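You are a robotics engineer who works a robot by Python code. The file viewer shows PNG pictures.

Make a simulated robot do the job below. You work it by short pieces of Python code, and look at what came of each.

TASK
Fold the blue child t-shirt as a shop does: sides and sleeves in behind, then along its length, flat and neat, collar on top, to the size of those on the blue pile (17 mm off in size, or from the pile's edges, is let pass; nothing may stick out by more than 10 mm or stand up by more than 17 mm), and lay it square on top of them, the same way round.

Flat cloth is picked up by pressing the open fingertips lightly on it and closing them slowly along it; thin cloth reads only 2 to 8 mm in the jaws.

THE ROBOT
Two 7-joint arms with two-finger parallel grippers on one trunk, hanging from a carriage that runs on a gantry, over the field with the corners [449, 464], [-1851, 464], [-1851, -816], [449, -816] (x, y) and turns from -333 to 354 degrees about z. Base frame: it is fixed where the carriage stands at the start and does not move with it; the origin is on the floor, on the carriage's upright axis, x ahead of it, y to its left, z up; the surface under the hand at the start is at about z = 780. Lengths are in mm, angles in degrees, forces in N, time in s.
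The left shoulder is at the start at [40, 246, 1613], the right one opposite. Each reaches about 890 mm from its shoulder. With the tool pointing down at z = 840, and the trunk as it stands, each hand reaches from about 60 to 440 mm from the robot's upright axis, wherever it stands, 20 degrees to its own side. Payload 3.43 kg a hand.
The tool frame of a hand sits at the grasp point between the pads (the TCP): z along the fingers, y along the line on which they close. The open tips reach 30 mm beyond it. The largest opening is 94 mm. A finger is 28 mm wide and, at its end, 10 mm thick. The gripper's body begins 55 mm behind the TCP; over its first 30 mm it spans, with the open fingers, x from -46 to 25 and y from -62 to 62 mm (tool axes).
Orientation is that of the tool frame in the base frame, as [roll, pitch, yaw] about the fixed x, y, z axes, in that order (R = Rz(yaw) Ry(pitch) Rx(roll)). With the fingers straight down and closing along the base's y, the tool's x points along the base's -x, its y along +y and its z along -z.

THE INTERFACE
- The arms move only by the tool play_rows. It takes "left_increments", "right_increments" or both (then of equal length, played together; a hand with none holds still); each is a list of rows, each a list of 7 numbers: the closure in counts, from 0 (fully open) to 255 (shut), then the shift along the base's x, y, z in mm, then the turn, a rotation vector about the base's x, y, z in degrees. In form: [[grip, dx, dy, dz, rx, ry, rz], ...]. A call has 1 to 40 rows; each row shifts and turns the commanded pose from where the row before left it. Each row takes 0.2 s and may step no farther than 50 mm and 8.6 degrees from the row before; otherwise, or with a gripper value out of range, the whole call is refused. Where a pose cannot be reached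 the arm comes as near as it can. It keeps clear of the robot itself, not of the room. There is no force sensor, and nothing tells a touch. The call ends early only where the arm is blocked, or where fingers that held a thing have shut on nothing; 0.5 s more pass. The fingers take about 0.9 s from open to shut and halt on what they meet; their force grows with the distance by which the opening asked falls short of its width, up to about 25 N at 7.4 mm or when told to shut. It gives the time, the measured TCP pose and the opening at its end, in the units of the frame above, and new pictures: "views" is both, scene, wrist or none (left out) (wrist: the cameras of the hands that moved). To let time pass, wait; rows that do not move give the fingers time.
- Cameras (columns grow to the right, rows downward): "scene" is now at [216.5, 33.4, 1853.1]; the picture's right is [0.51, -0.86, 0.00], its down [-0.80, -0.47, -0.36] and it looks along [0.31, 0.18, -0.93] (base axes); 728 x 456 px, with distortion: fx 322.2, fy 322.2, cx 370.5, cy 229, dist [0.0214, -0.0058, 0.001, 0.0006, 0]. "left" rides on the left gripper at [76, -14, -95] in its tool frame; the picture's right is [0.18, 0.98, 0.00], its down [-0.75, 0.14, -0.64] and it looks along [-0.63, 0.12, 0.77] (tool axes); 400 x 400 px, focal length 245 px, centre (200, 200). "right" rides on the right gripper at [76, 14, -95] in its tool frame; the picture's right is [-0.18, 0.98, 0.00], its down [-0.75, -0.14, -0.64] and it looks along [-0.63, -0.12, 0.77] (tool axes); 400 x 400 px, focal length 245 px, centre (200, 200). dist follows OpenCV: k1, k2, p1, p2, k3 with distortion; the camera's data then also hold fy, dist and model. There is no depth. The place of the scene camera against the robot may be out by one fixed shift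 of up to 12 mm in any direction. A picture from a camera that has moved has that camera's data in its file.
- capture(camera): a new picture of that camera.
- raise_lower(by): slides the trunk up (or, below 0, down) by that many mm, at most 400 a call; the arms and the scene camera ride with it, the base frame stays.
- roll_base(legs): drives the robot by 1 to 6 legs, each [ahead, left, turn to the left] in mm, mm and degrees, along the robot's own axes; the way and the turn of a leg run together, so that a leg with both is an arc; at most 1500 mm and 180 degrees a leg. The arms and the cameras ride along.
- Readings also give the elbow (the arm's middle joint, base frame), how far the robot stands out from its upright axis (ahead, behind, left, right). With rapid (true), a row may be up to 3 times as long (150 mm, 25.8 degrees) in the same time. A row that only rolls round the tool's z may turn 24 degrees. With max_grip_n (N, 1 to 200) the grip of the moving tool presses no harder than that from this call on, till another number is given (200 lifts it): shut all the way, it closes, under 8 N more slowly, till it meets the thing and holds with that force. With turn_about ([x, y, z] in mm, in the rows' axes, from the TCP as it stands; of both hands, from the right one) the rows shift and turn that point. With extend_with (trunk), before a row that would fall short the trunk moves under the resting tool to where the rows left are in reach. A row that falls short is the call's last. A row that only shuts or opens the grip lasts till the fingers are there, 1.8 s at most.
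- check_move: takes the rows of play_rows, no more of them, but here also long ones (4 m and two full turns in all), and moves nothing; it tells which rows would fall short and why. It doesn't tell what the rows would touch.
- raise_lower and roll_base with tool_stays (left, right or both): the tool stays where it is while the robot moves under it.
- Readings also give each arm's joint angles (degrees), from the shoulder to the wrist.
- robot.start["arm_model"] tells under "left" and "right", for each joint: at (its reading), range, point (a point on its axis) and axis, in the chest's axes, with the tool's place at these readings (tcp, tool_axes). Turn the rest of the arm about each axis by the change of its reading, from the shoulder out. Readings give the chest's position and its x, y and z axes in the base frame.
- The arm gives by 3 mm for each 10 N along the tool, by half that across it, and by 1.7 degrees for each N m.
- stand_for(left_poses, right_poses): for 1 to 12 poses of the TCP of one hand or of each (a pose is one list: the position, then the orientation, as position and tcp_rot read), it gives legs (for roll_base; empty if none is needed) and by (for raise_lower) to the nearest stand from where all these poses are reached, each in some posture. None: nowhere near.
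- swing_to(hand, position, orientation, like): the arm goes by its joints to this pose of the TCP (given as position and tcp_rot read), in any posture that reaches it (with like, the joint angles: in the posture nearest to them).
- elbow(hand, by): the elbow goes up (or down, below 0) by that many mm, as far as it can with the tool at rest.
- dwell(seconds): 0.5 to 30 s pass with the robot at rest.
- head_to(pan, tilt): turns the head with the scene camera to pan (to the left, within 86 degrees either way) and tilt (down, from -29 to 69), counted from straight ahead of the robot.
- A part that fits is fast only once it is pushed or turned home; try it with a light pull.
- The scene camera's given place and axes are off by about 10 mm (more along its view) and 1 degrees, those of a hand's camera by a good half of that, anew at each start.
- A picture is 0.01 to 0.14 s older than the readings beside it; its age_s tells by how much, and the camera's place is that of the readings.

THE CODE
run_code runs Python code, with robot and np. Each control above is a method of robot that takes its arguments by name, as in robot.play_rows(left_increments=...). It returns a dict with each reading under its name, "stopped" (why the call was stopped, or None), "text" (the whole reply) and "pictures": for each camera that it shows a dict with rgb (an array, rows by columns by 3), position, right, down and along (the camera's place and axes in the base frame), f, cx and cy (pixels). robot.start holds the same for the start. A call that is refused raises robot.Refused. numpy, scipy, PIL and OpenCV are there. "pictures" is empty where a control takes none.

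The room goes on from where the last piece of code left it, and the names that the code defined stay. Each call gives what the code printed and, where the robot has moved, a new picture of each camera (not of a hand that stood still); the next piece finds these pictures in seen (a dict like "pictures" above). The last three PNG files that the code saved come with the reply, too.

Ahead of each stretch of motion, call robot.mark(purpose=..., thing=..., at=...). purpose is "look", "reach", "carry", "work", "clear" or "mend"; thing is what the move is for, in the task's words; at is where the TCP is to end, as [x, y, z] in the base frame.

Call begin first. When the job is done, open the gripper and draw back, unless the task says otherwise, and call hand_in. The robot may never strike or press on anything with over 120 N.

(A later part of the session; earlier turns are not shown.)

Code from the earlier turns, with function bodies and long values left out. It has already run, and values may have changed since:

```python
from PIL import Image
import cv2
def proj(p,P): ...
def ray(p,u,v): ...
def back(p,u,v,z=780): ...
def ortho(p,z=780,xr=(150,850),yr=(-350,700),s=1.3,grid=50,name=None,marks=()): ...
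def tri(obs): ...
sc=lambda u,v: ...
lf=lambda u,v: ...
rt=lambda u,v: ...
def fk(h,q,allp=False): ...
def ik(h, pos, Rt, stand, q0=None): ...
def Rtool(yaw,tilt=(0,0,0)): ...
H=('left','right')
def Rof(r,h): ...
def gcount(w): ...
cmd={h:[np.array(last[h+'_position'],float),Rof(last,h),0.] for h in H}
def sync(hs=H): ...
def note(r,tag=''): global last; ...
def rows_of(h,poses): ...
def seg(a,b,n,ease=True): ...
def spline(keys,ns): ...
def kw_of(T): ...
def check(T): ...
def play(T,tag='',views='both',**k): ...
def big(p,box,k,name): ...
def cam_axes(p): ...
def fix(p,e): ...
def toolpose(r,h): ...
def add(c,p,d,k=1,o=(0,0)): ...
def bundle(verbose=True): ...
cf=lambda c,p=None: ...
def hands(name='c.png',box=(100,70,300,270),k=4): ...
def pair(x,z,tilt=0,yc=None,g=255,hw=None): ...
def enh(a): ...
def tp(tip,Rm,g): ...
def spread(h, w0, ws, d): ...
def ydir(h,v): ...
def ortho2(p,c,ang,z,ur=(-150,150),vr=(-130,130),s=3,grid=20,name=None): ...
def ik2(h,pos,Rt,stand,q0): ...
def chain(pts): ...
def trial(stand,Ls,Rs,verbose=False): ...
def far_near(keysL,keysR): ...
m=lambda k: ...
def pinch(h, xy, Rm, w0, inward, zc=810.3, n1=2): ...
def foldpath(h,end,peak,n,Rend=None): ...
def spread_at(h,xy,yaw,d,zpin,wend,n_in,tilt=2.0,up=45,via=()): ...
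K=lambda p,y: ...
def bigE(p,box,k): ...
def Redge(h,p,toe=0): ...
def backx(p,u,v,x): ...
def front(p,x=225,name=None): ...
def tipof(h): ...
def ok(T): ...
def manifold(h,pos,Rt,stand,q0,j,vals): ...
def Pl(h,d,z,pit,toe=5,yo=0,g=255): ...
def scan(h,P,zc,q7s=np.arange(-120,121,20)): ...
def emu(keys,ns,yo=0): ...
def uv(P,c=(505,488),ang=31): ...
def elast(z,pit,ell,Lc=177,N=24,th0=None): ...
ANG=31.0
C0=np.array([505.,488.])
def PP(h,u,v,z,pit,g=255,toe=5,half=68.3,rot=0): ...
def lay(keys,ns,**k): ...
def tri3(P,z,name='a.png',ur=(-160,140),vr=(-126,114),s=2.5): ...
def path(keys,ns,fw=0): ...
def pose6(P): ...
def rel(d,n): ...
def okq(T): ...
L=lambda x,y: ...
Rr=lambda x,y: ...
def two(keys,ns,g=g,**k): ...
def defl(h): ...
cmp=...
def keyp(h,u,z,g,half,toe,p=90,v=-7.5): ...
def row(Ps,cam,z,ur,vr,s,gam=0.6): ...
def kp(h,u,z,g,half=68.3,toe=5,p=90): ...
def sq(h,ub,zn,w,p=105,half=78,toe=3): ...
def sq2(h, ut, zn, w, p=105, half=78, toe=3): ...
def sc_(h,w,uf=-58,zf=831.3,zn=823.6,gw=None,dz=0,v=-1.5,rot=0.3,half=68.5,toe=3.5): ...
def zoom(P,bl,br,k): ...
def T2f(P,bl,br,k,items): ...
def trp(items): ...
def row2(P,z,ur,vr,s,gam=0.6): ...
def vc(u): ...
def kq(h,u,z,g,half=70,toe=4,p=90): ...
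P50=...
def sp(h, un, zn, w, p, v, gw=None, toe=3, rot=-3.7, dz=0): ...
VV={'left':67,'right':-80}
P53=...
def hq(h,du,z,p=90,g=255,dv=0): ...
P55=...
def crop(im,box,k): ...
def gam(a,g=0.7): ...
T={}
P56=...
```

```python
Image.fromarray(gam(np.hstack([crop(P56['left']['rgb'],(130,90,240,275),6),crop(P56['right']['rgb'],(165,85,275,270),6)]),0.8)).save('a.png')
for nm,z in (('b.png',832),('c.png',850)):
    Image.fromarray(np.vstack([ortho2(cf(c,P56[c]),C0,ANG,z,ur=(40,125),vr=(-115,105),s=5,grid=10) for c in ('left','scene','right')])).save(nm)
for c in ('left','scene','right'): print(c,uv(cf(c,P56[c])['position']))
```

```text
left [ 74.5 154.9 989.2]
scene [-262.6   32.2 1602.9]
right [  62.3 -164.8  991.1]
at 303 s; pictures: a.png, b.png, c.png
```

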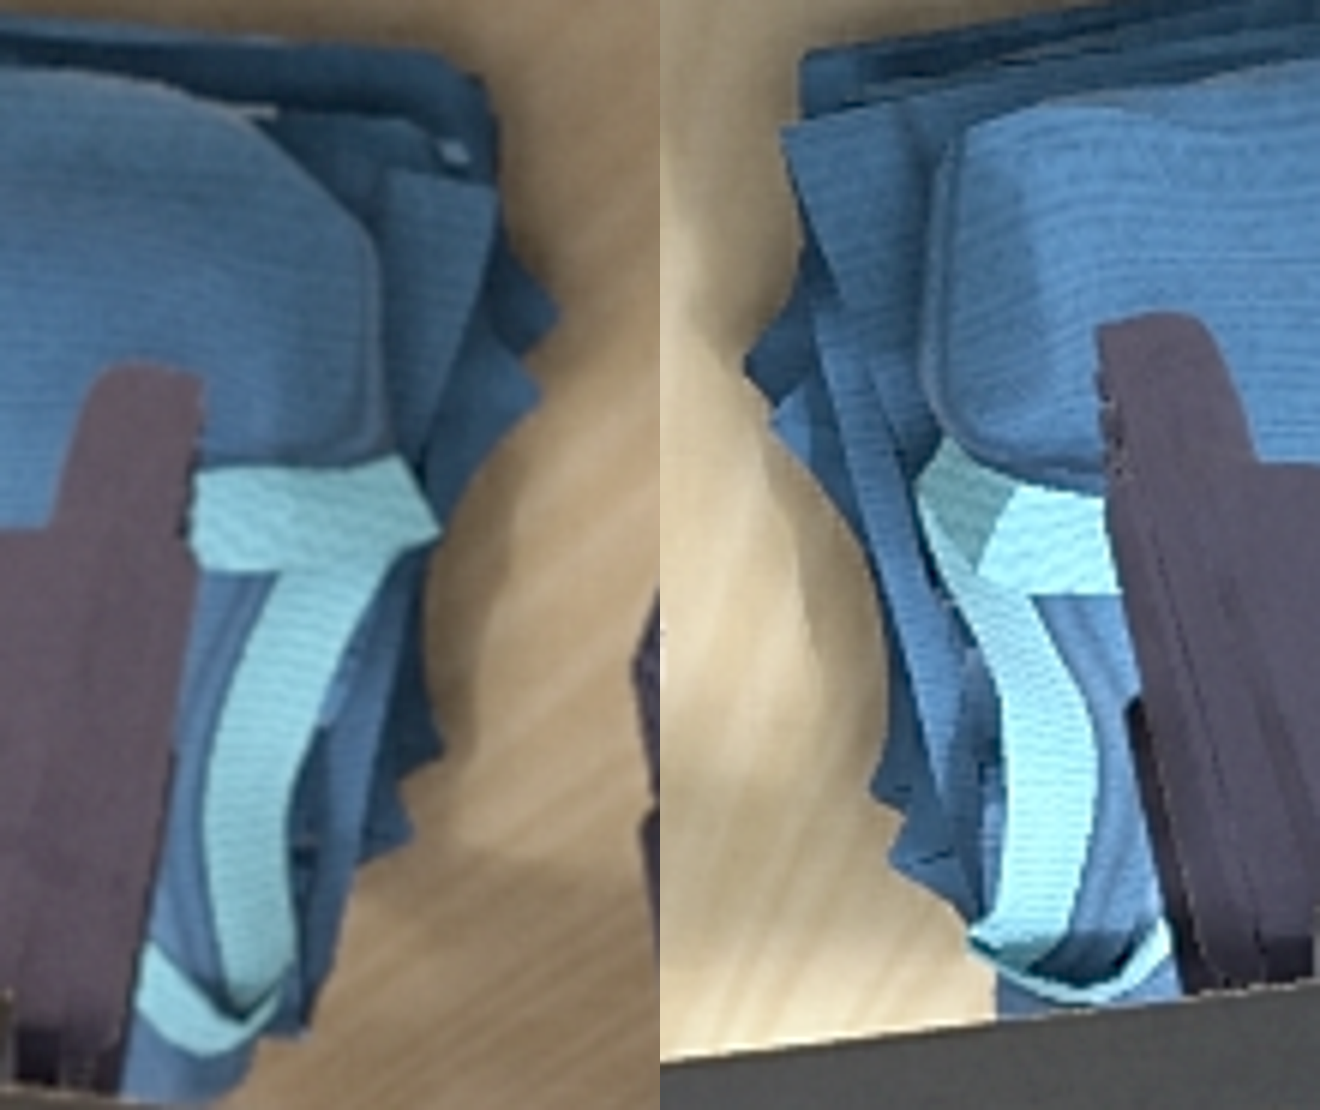

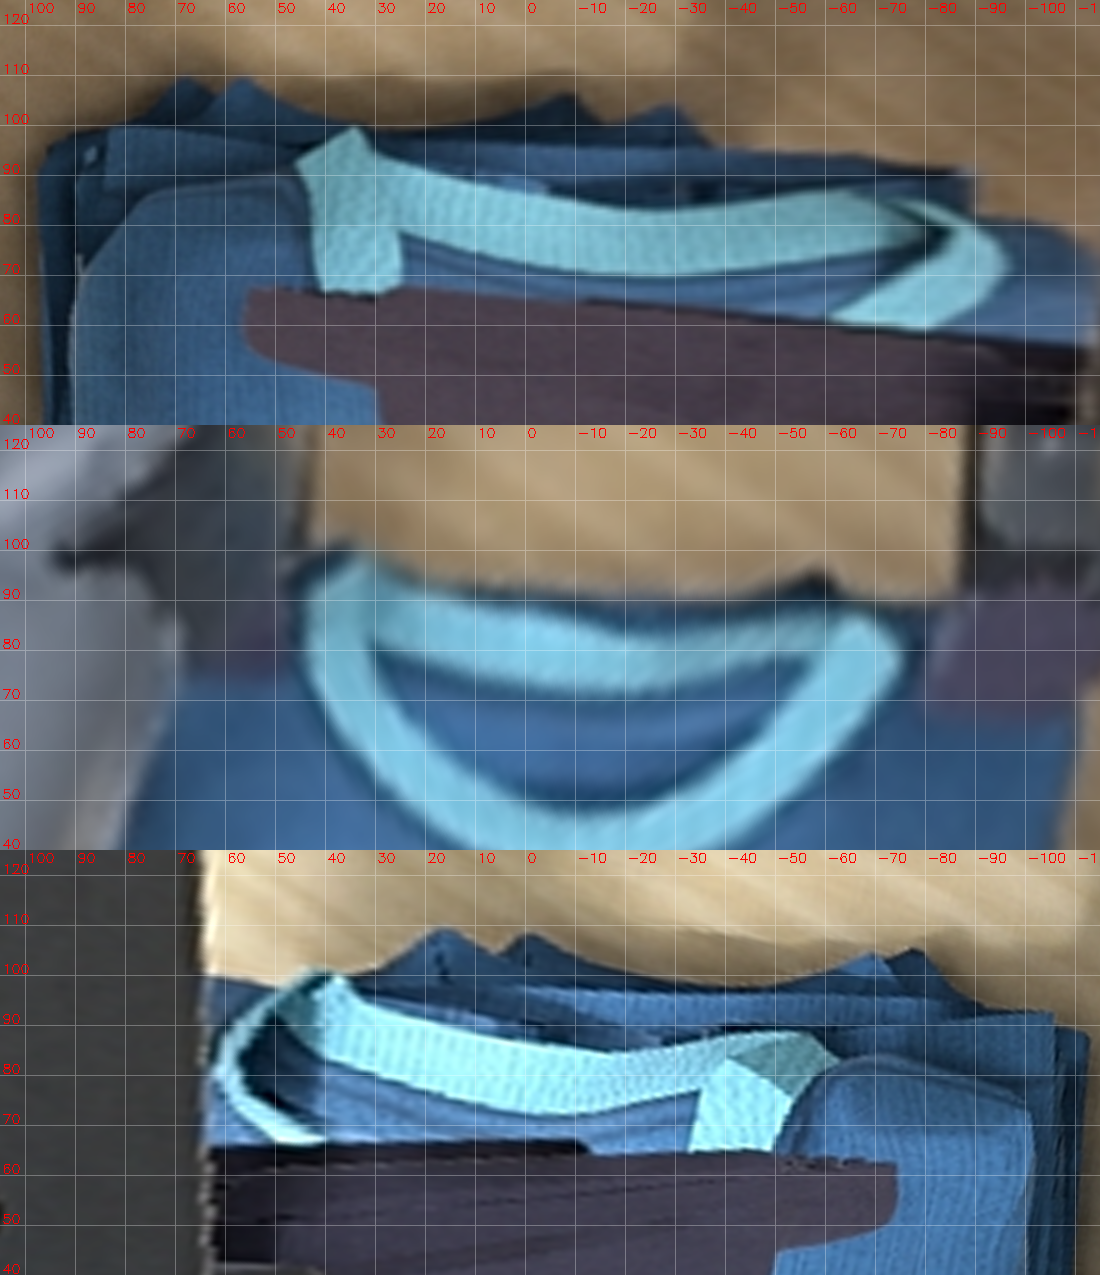

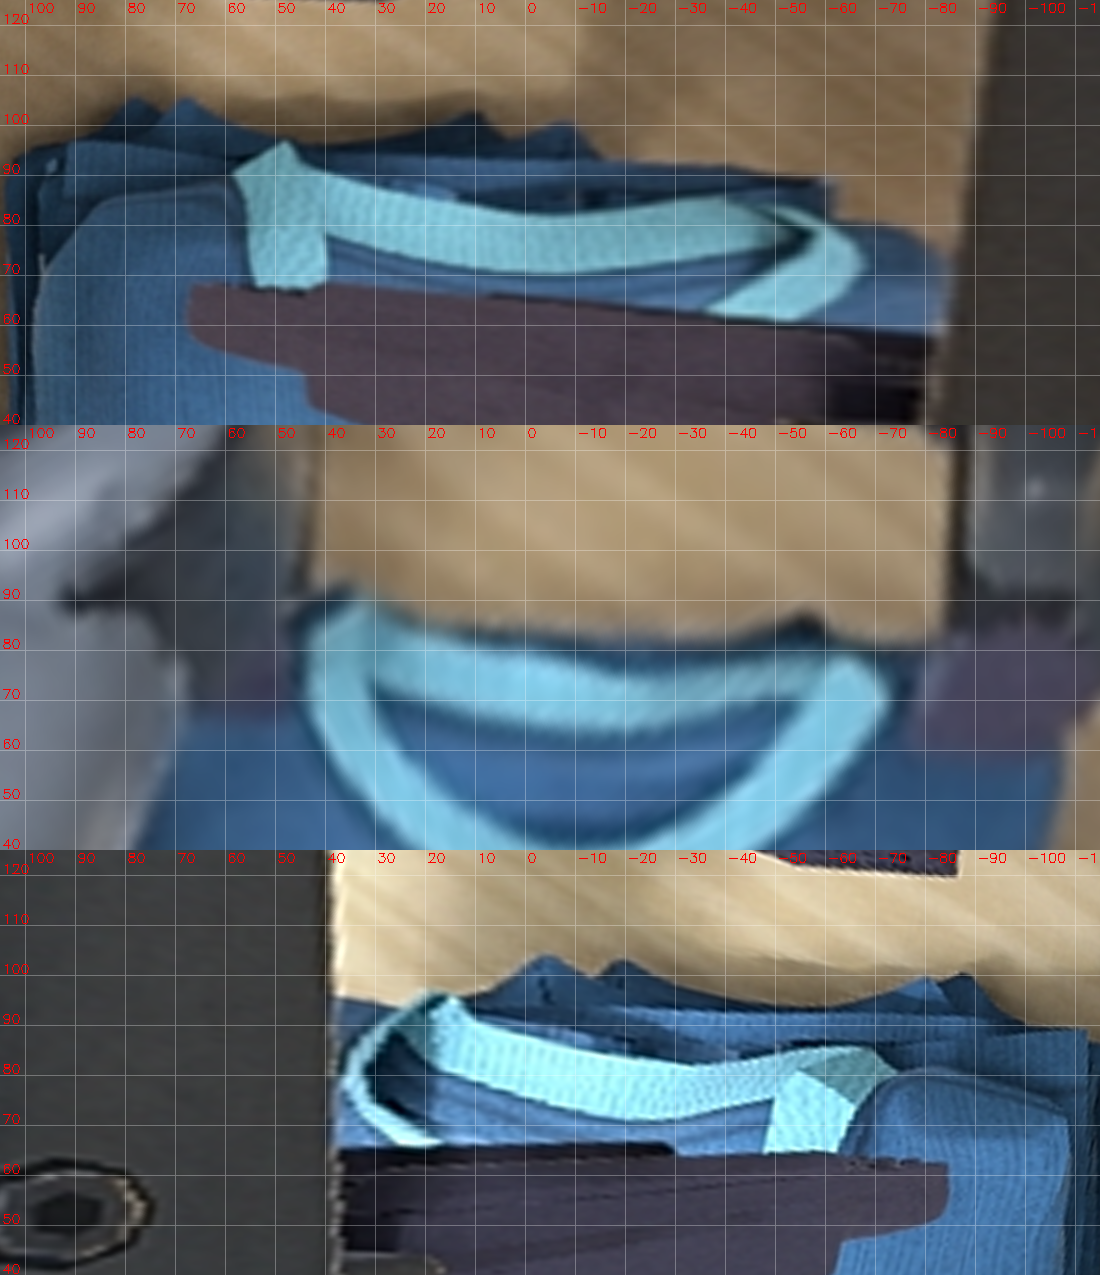

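```python
T2f(P56,(130,90,240,275),(165,85,275,270),6,[('L tip',(440,530),(970,940)),('R tip?',(295,960),(945,600)),('R peak inner',(222,1015),(980,570)),('R peak outer',(208,1055),(1015,487)),('L peak outer',(290,468),(1095,1003))])
def np_(h,un,v,z,w=24,p=87,toe=7): return sp(h,un,z,w,p,v,toe=toe)
S={'left':(94,48),'right':(87,-62)}
DU={'left':13,'right':16}
T={}
for h in H:
    un,v=S[h]
    T[h]=spline([cmd[h],np_(h,un-2,v,860),np_(h,un,v,842),np_(h,un+1,v,832.5),np_(h,un+1+DU[h],v-1,832),np_(h,un+3+DU[h],v-1,842),np_(h,un+DU[h]-4,v+(8 if h=='left' else -10),872)],[3,2,3,4,1,3])
ok(T)
```

```text
L tip [ 99.5  36.3 834.4] [0.2 0.2]
   R tip? [ 86.4 -46.8 844.6] [0.2 0.2]
   R peak inner [ 77.7 -55.2 850.4] [2.9 2.9]
   R peak outer [ 73.6 -66.4 850.7] [0.7 0.7]
   L peak outer [ 79.6  49.2 841.2] [1. 1.]
every row is in reach
at 303 s; pictures: scene
```

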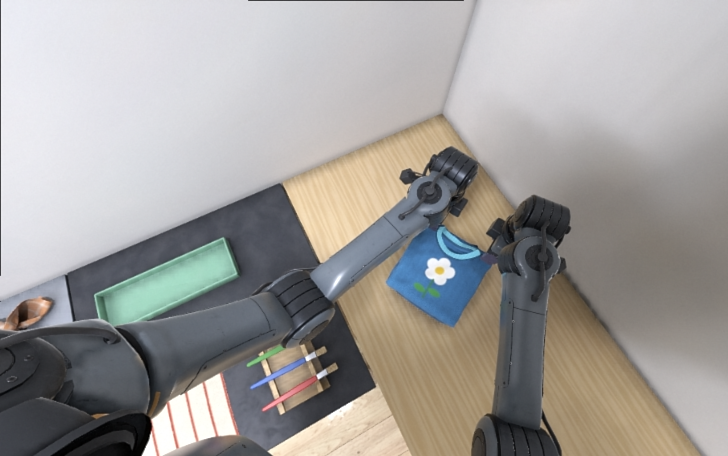

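```python
S={'left':(95,48),'right':(87.5,-62)}
T={}
for h in H:
    un,v=S[h]
    T[h]=spline([cmd[h],np_(h,un+5,v,858),np_(h,un+3,v,843),np_(h,un,v,831.5)],[4,2,3])
robot.mark(purpose='mend',thing='blue child t-shirt',at=[float(x) for x in T['left'][-1][0]])
if ok(T):
    r=play(T,'pin edges');P57=r['pictures']
    print([uv(tipof(h)) for h in H],[round(defl(h),2) for h in H])
    hands('c.png',box=(110,90,310,270),k=4)
    tri3(P57,835,'a.png',ur=(-150,140))
```

```text
every row is in reach
pin edges t 305.7 stopped None base [100.7, 235.7, 31.8] chest [99.6, 237.7, 1360.9]
   left [567.6, 585.5, 861.6] [177.2, 6.9, 117.1] w 24.2 q [28.7, -14.2, -9.8, 58.1, 13.7, -84.9, -92.7] cmd [568.9 586.8 861.9]
   right [622.1, 481.1, 861.6] [-176.9, 7.1, -62.4] w 23.8 q [25.5, -12.9, -10.4, 63.3, 15.2, -85.5, -86.4] cmd [622.5 482.1 861.9]
[array([105.1,  47.6, 831.9]), array([ 98.7, -62.6, 831.9])] [np.float64(-0.26), np.float64(-0.26)]
at 306 s; pictures: scene, right, left, c.png, a.png
```

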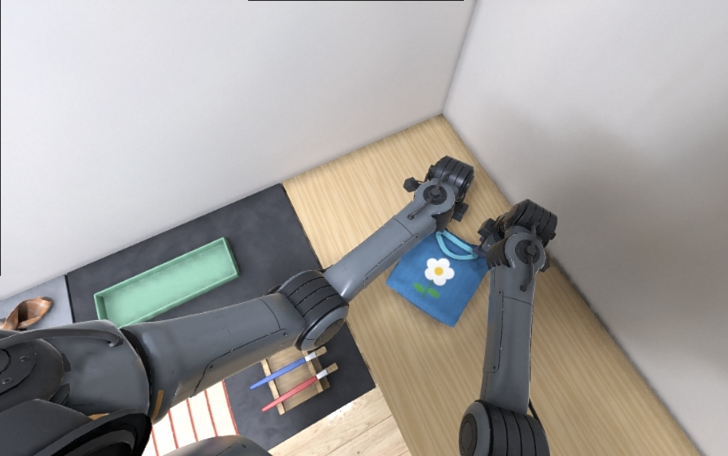

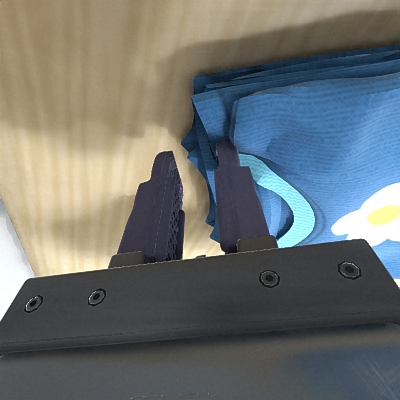

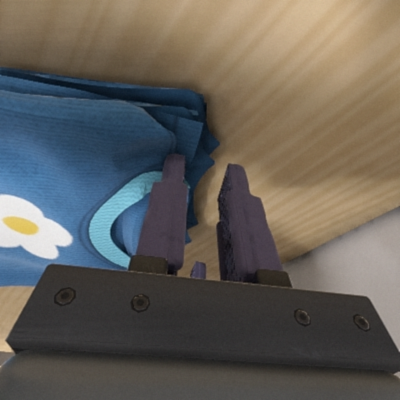

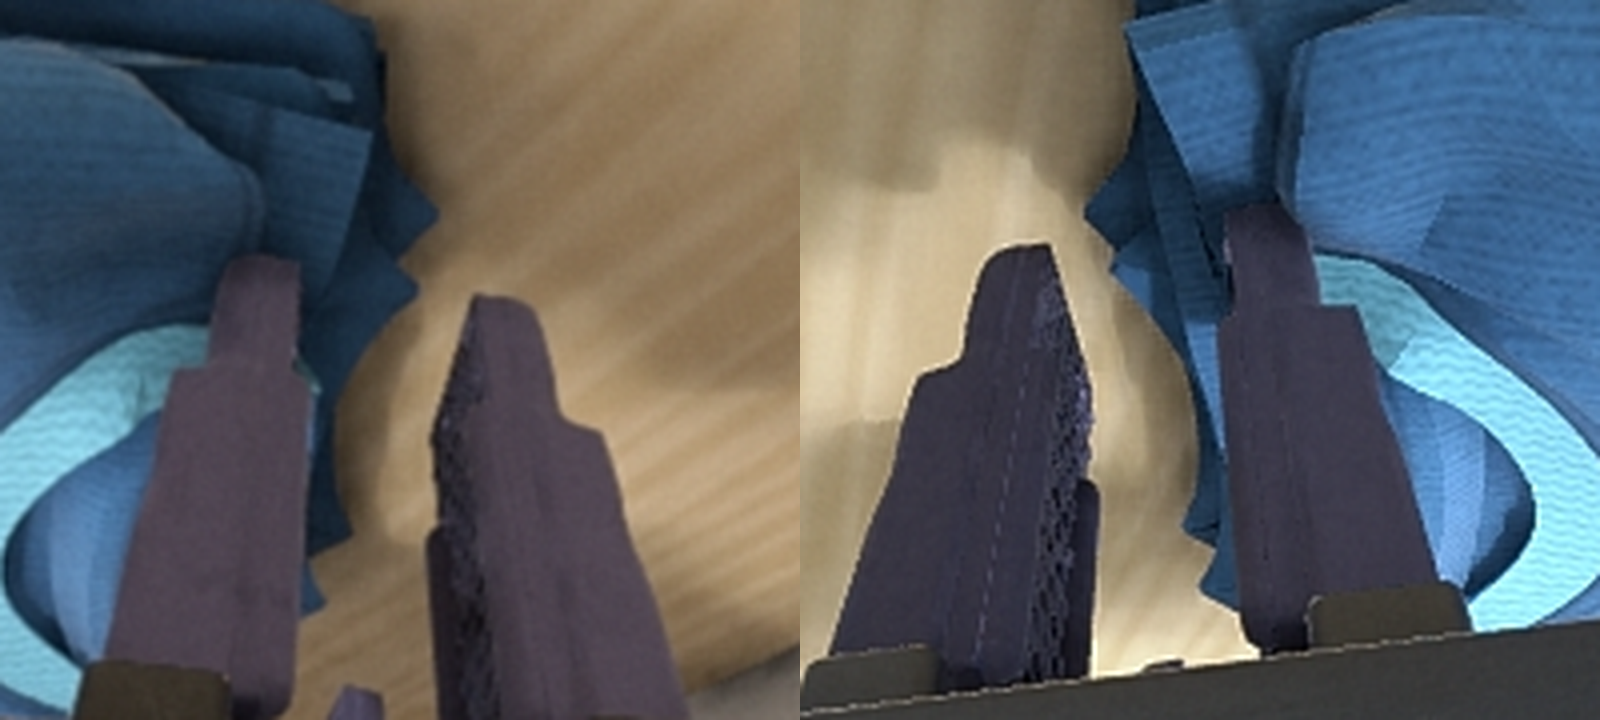

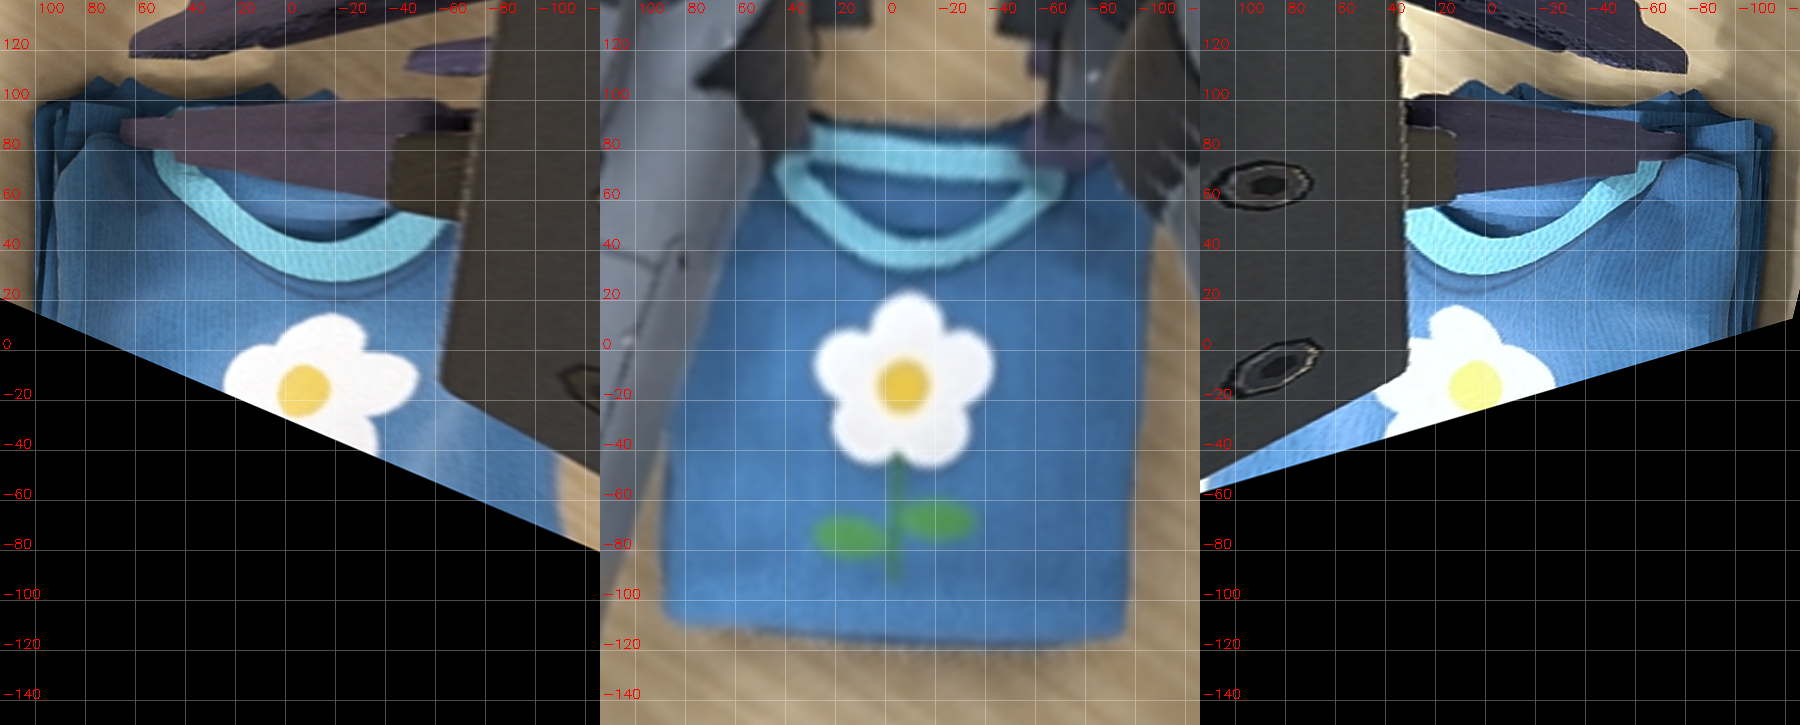

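```python
DU={'left':13,'right':17}
T={}
for h in H:
    un,v=S[h]
    T[h]=spline([cmd[h],np_(h,un,v,829.5),np_(h,un+DU[h],v-(0 if h=='left' else 2),829.3)],[2,6])
robot.mark(purpose='mend',thing='blue child t-shirt',at=[float(x) for x in T['left'][-1][0]])
if ok(T):
    r=play(T,'draw edges');P58=r['pictures']
    print([uv(tipof(h)) for h in H],[round(defl(h),2) for h in H])
    hands('c.png',box=(110,70,330,270),k=4)
    tri3(P58,835,'a.png',ur=(-150,140))
```

```text
every row is in reach
draw edges t 307.7 stopped None base [100.7, 235.7, 31.8] chest [99.4, 237.6, 1360.9]
   left [578.8, 592.0, 859.2] [177.3, 6.9, 117.1] w 24.2 q [31.9, -14.6, -8.2, 52.9, 12.7, -82.8, -92.4] cmd [580.1 593.5 859.7]
   right [637.5, 488.3, 859.4] [-177.1, 7.1, -62.4] w 24.2 q [29.3, -13.4, -8.3, 57.5, 13.9, -83.5, -86.2] cmd [638.1 489.2 859.7]
[array([118. ,  47.4, 829.5]), array([115.5, -64.4, 829.7])] [np.float64(-0.46), np.float64(-0.26)]
at 308 s; pictures: scene, right, left, c.png, a.png
```

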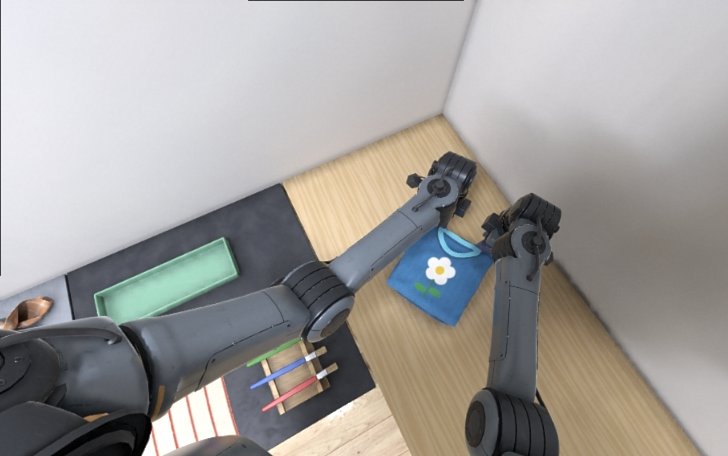

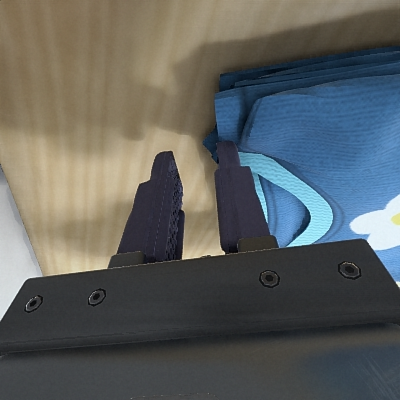

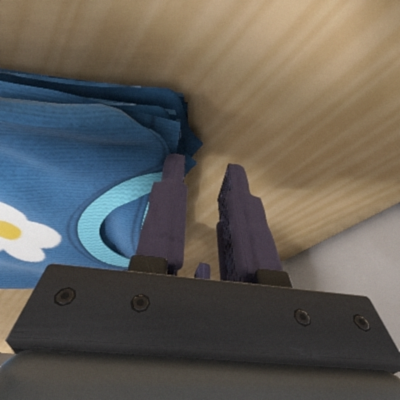

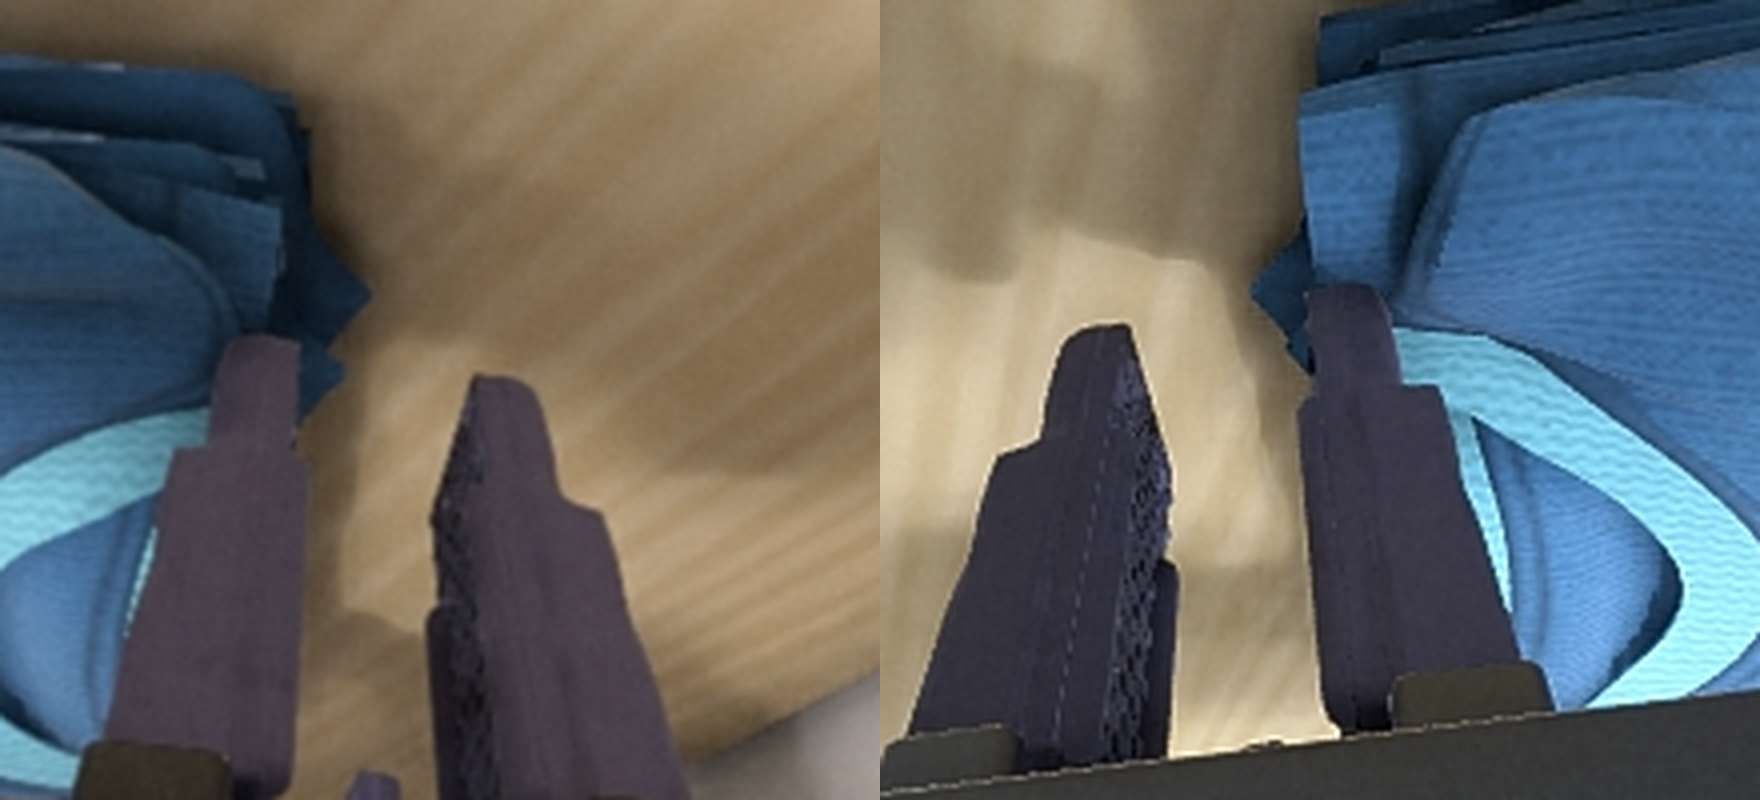

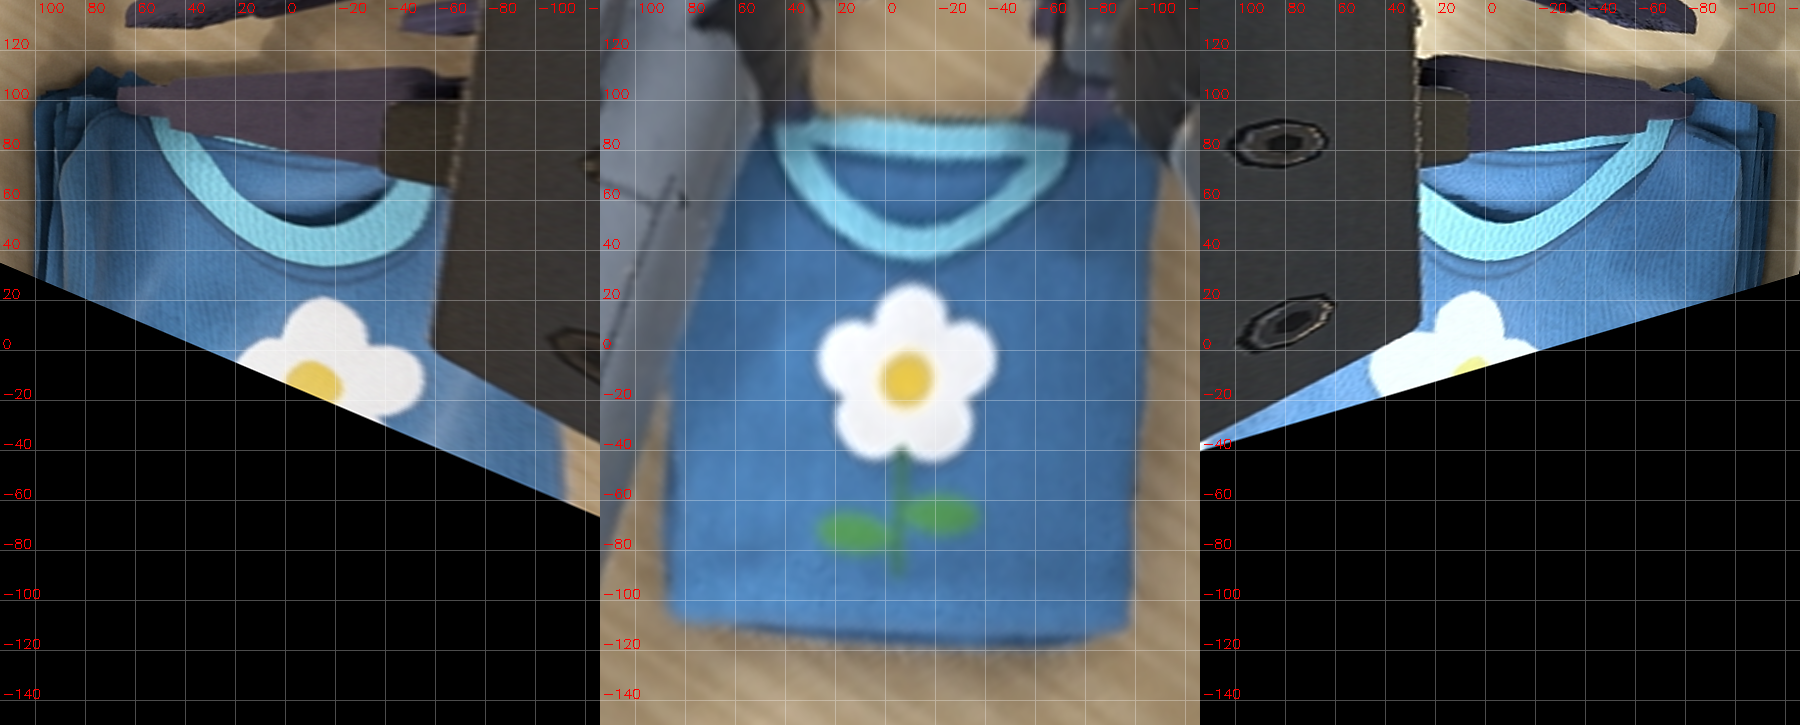

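```python
T={}
for h in H:
    un,v=S[h];s=1 if h=='left' else -1
    T[h]=spline([cmd[h],np_(h,un+DU[h]+1,v-(0 if h=='left' else 2),846),kq(h,85,885,gcount(55),half=72,toe=5,p=88),kq(h,45,915,gcount(90),half=85,toe=4,p=90)],[2,3,4])
robot.mark(purpose='clear',thing='blue child t-shirt',at=[float(x) for x in T['left'][-1][0]])
if ok(T):
    r=play(T,'off');P59=r['pictures']
    Image.fromarray(np.hstack([cv2.resize(P59[c]['rgb'],None,fx=2,fy=2,interpolation=cv2.INTER_CUBIC) for c in H])).save('b.png')
    tri3(P59,835,'c.png',ur=(-150,140))
    cmp(P56,P59,835)
```

```text
every row is in reach
off t 309.9 stopped None base [100.7, 235.7, 31.8] chest [99.6, 237.6, 1360.9]
   left [505.3, 582.9, 944.7] [179.9, 4.1, 117.5] w 89.9 q [21.2, -7.1, -18.3, 84.7, 15.1, -106.4, -88.9] cmd [506.2 584.3 944.9]
   right [585.8, 428.8, 944.8] [-179.9, 3.8, -62.7] w 90.2 q [18.9, -5.4, -19.3, 88.5, 16.5, -107.1, -81.5] cmd [586.1 429.6 944.9]
at 310 s; pictures: scene, right, left, b.png, c.png, a.png
```

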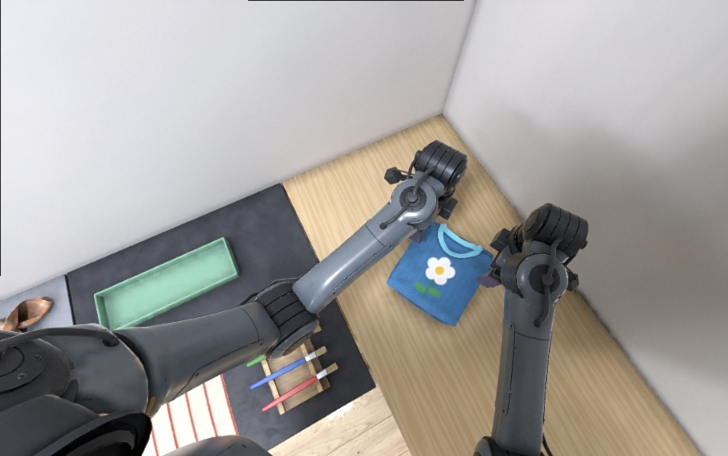

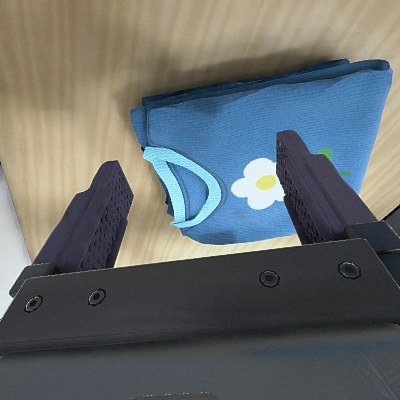

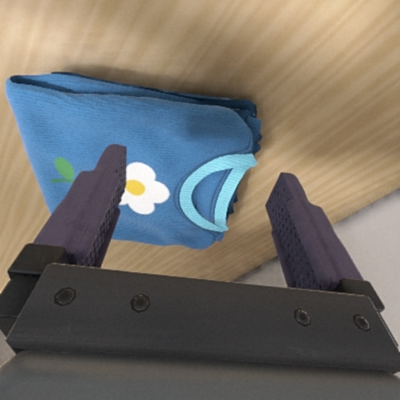

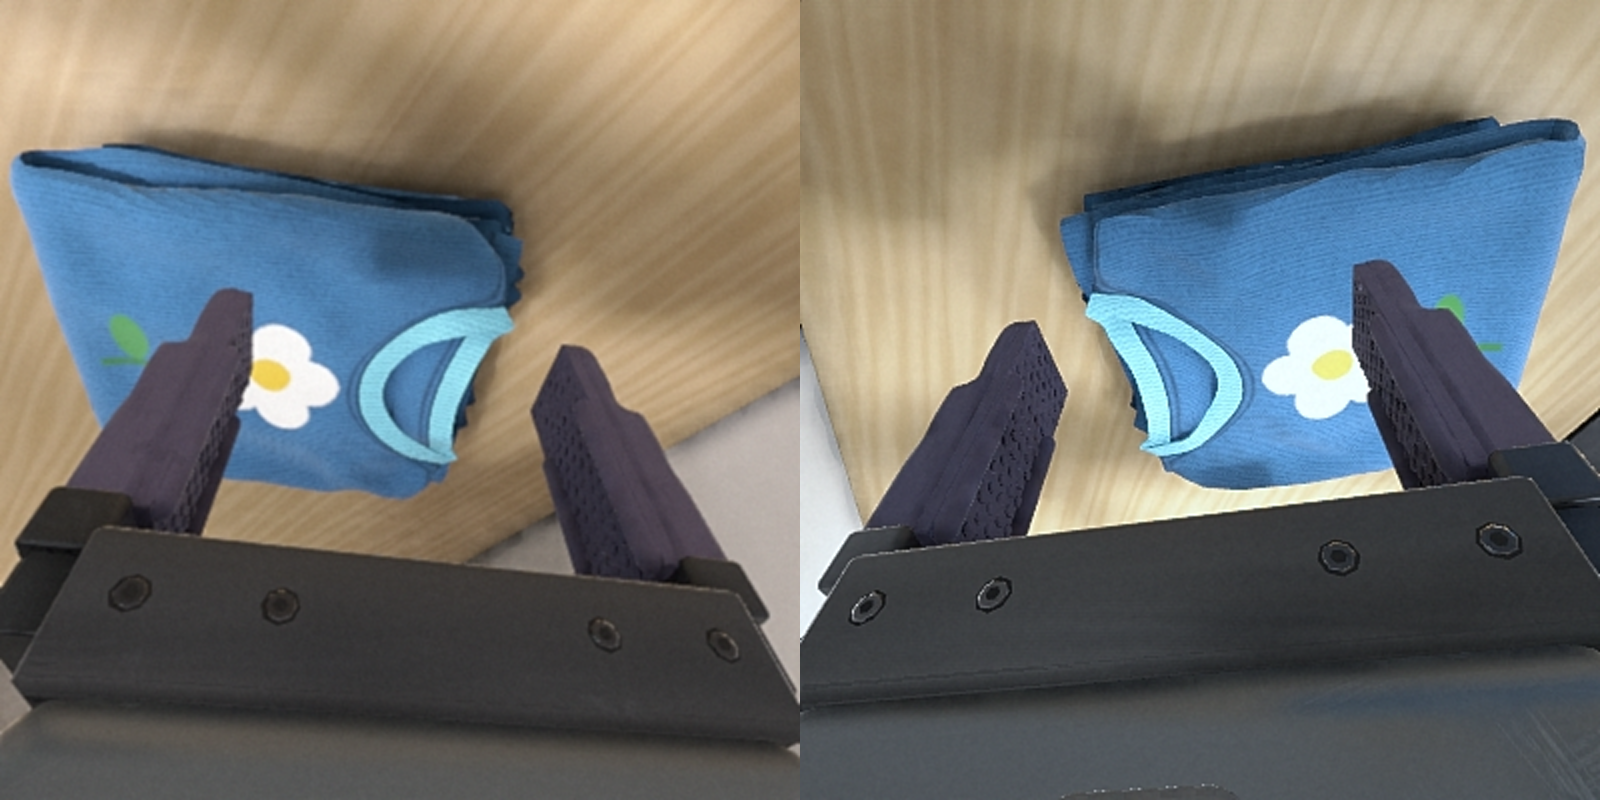

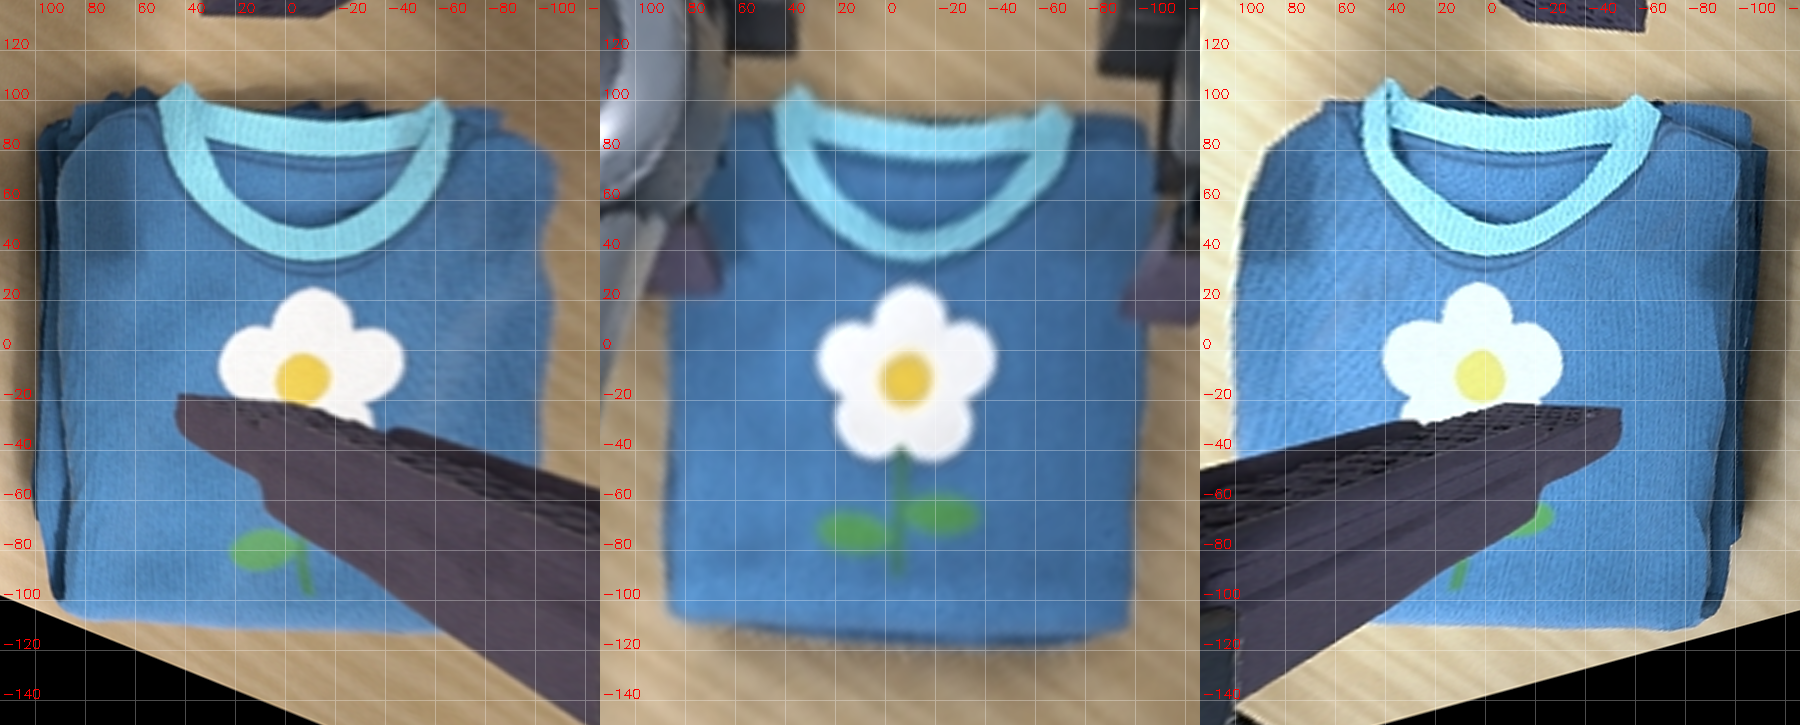

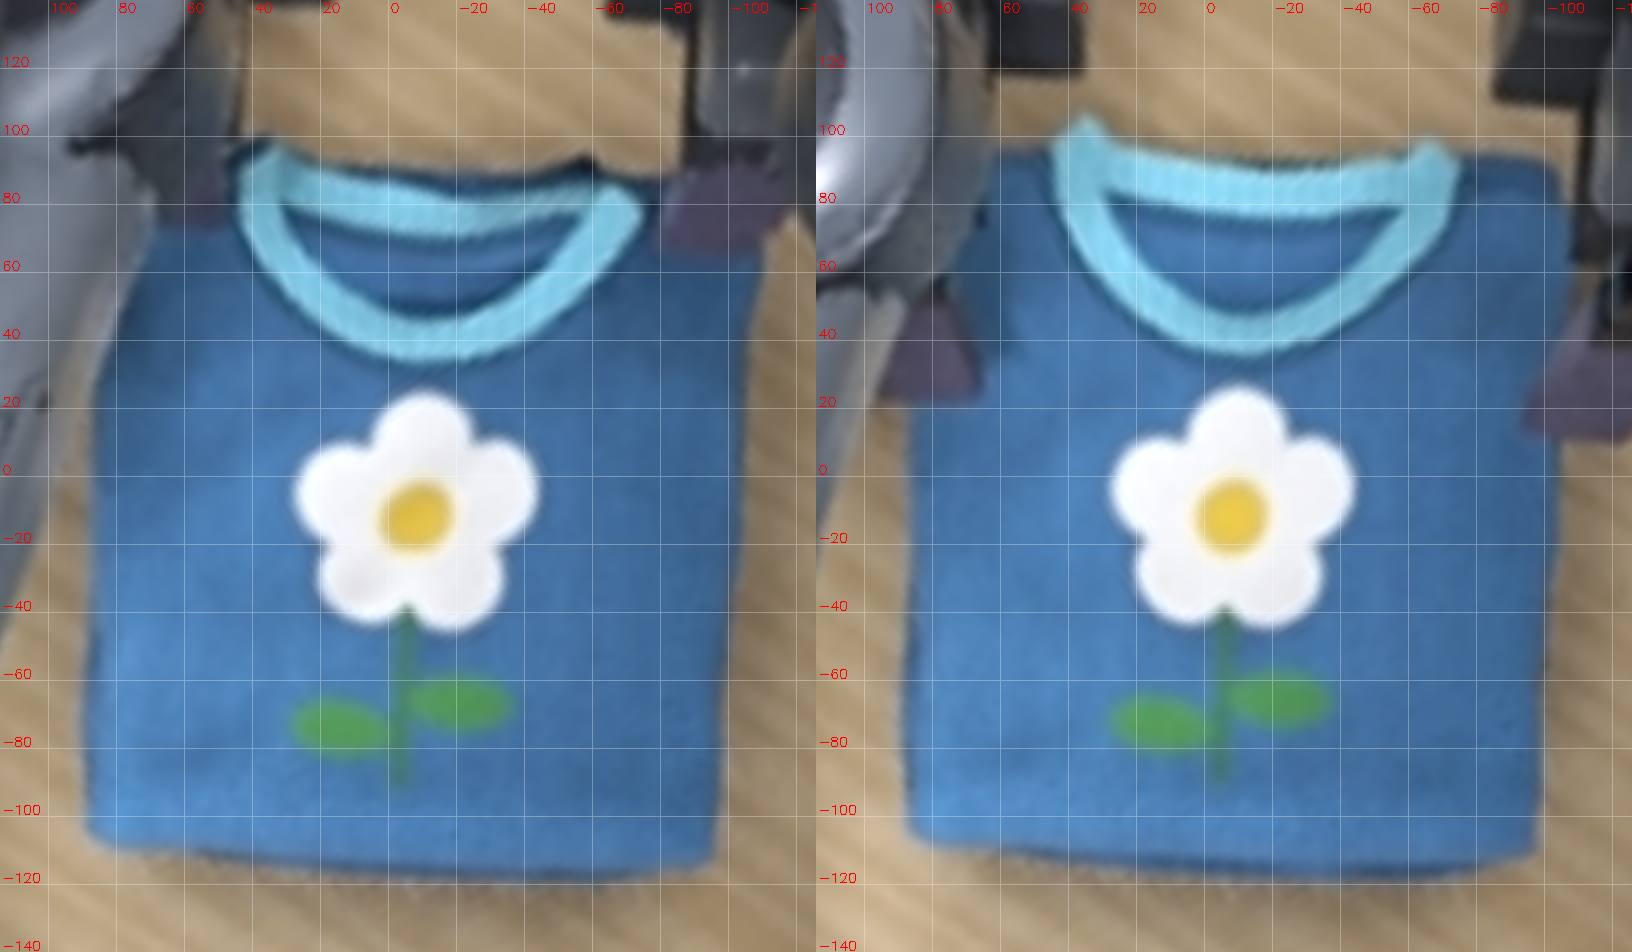

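```python
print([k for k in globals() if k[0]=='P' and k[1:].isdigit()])
S0=robot.start['pictures']
print(S0.keys())
Image.fromarray(np.hstack([crop(P59['left']['rgb'],(0,55,280,260),4)])).save('a.png')
Image.fromarray(np.hstack([crop(P59['right']['rgb'],(120,45,400,250),4)])).save('b.png')
ims=[]
for k in ['P20','P21','P22','P23']:
    if k in globals() and 'scene' in globals()[k]:
        ims.append(ortho2(cf('scene',globals()[k]['scene']),C0,ANG,818,ur=(-140,140),vr=(-120,120),s=2))
Image.fromarray(np.hstack(ims)).save('c.png')
```

```text
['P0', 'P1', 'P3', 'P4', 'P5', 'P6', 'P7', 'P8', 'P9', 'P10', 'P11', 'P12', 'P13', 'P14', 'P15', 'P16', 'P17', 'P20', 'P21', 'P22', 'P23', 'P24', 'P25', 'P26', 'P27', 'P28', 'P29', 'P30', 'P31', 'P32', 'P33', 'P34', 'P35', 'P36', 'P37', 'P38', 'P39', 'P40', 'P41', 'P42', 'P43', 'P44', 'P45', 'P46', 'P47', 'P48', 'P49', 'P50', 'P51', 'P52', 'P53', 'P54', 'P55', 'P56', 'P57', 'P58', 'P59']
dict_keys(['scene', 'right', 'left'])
at 310 s; pictures: a.png, b.png, c.png
```

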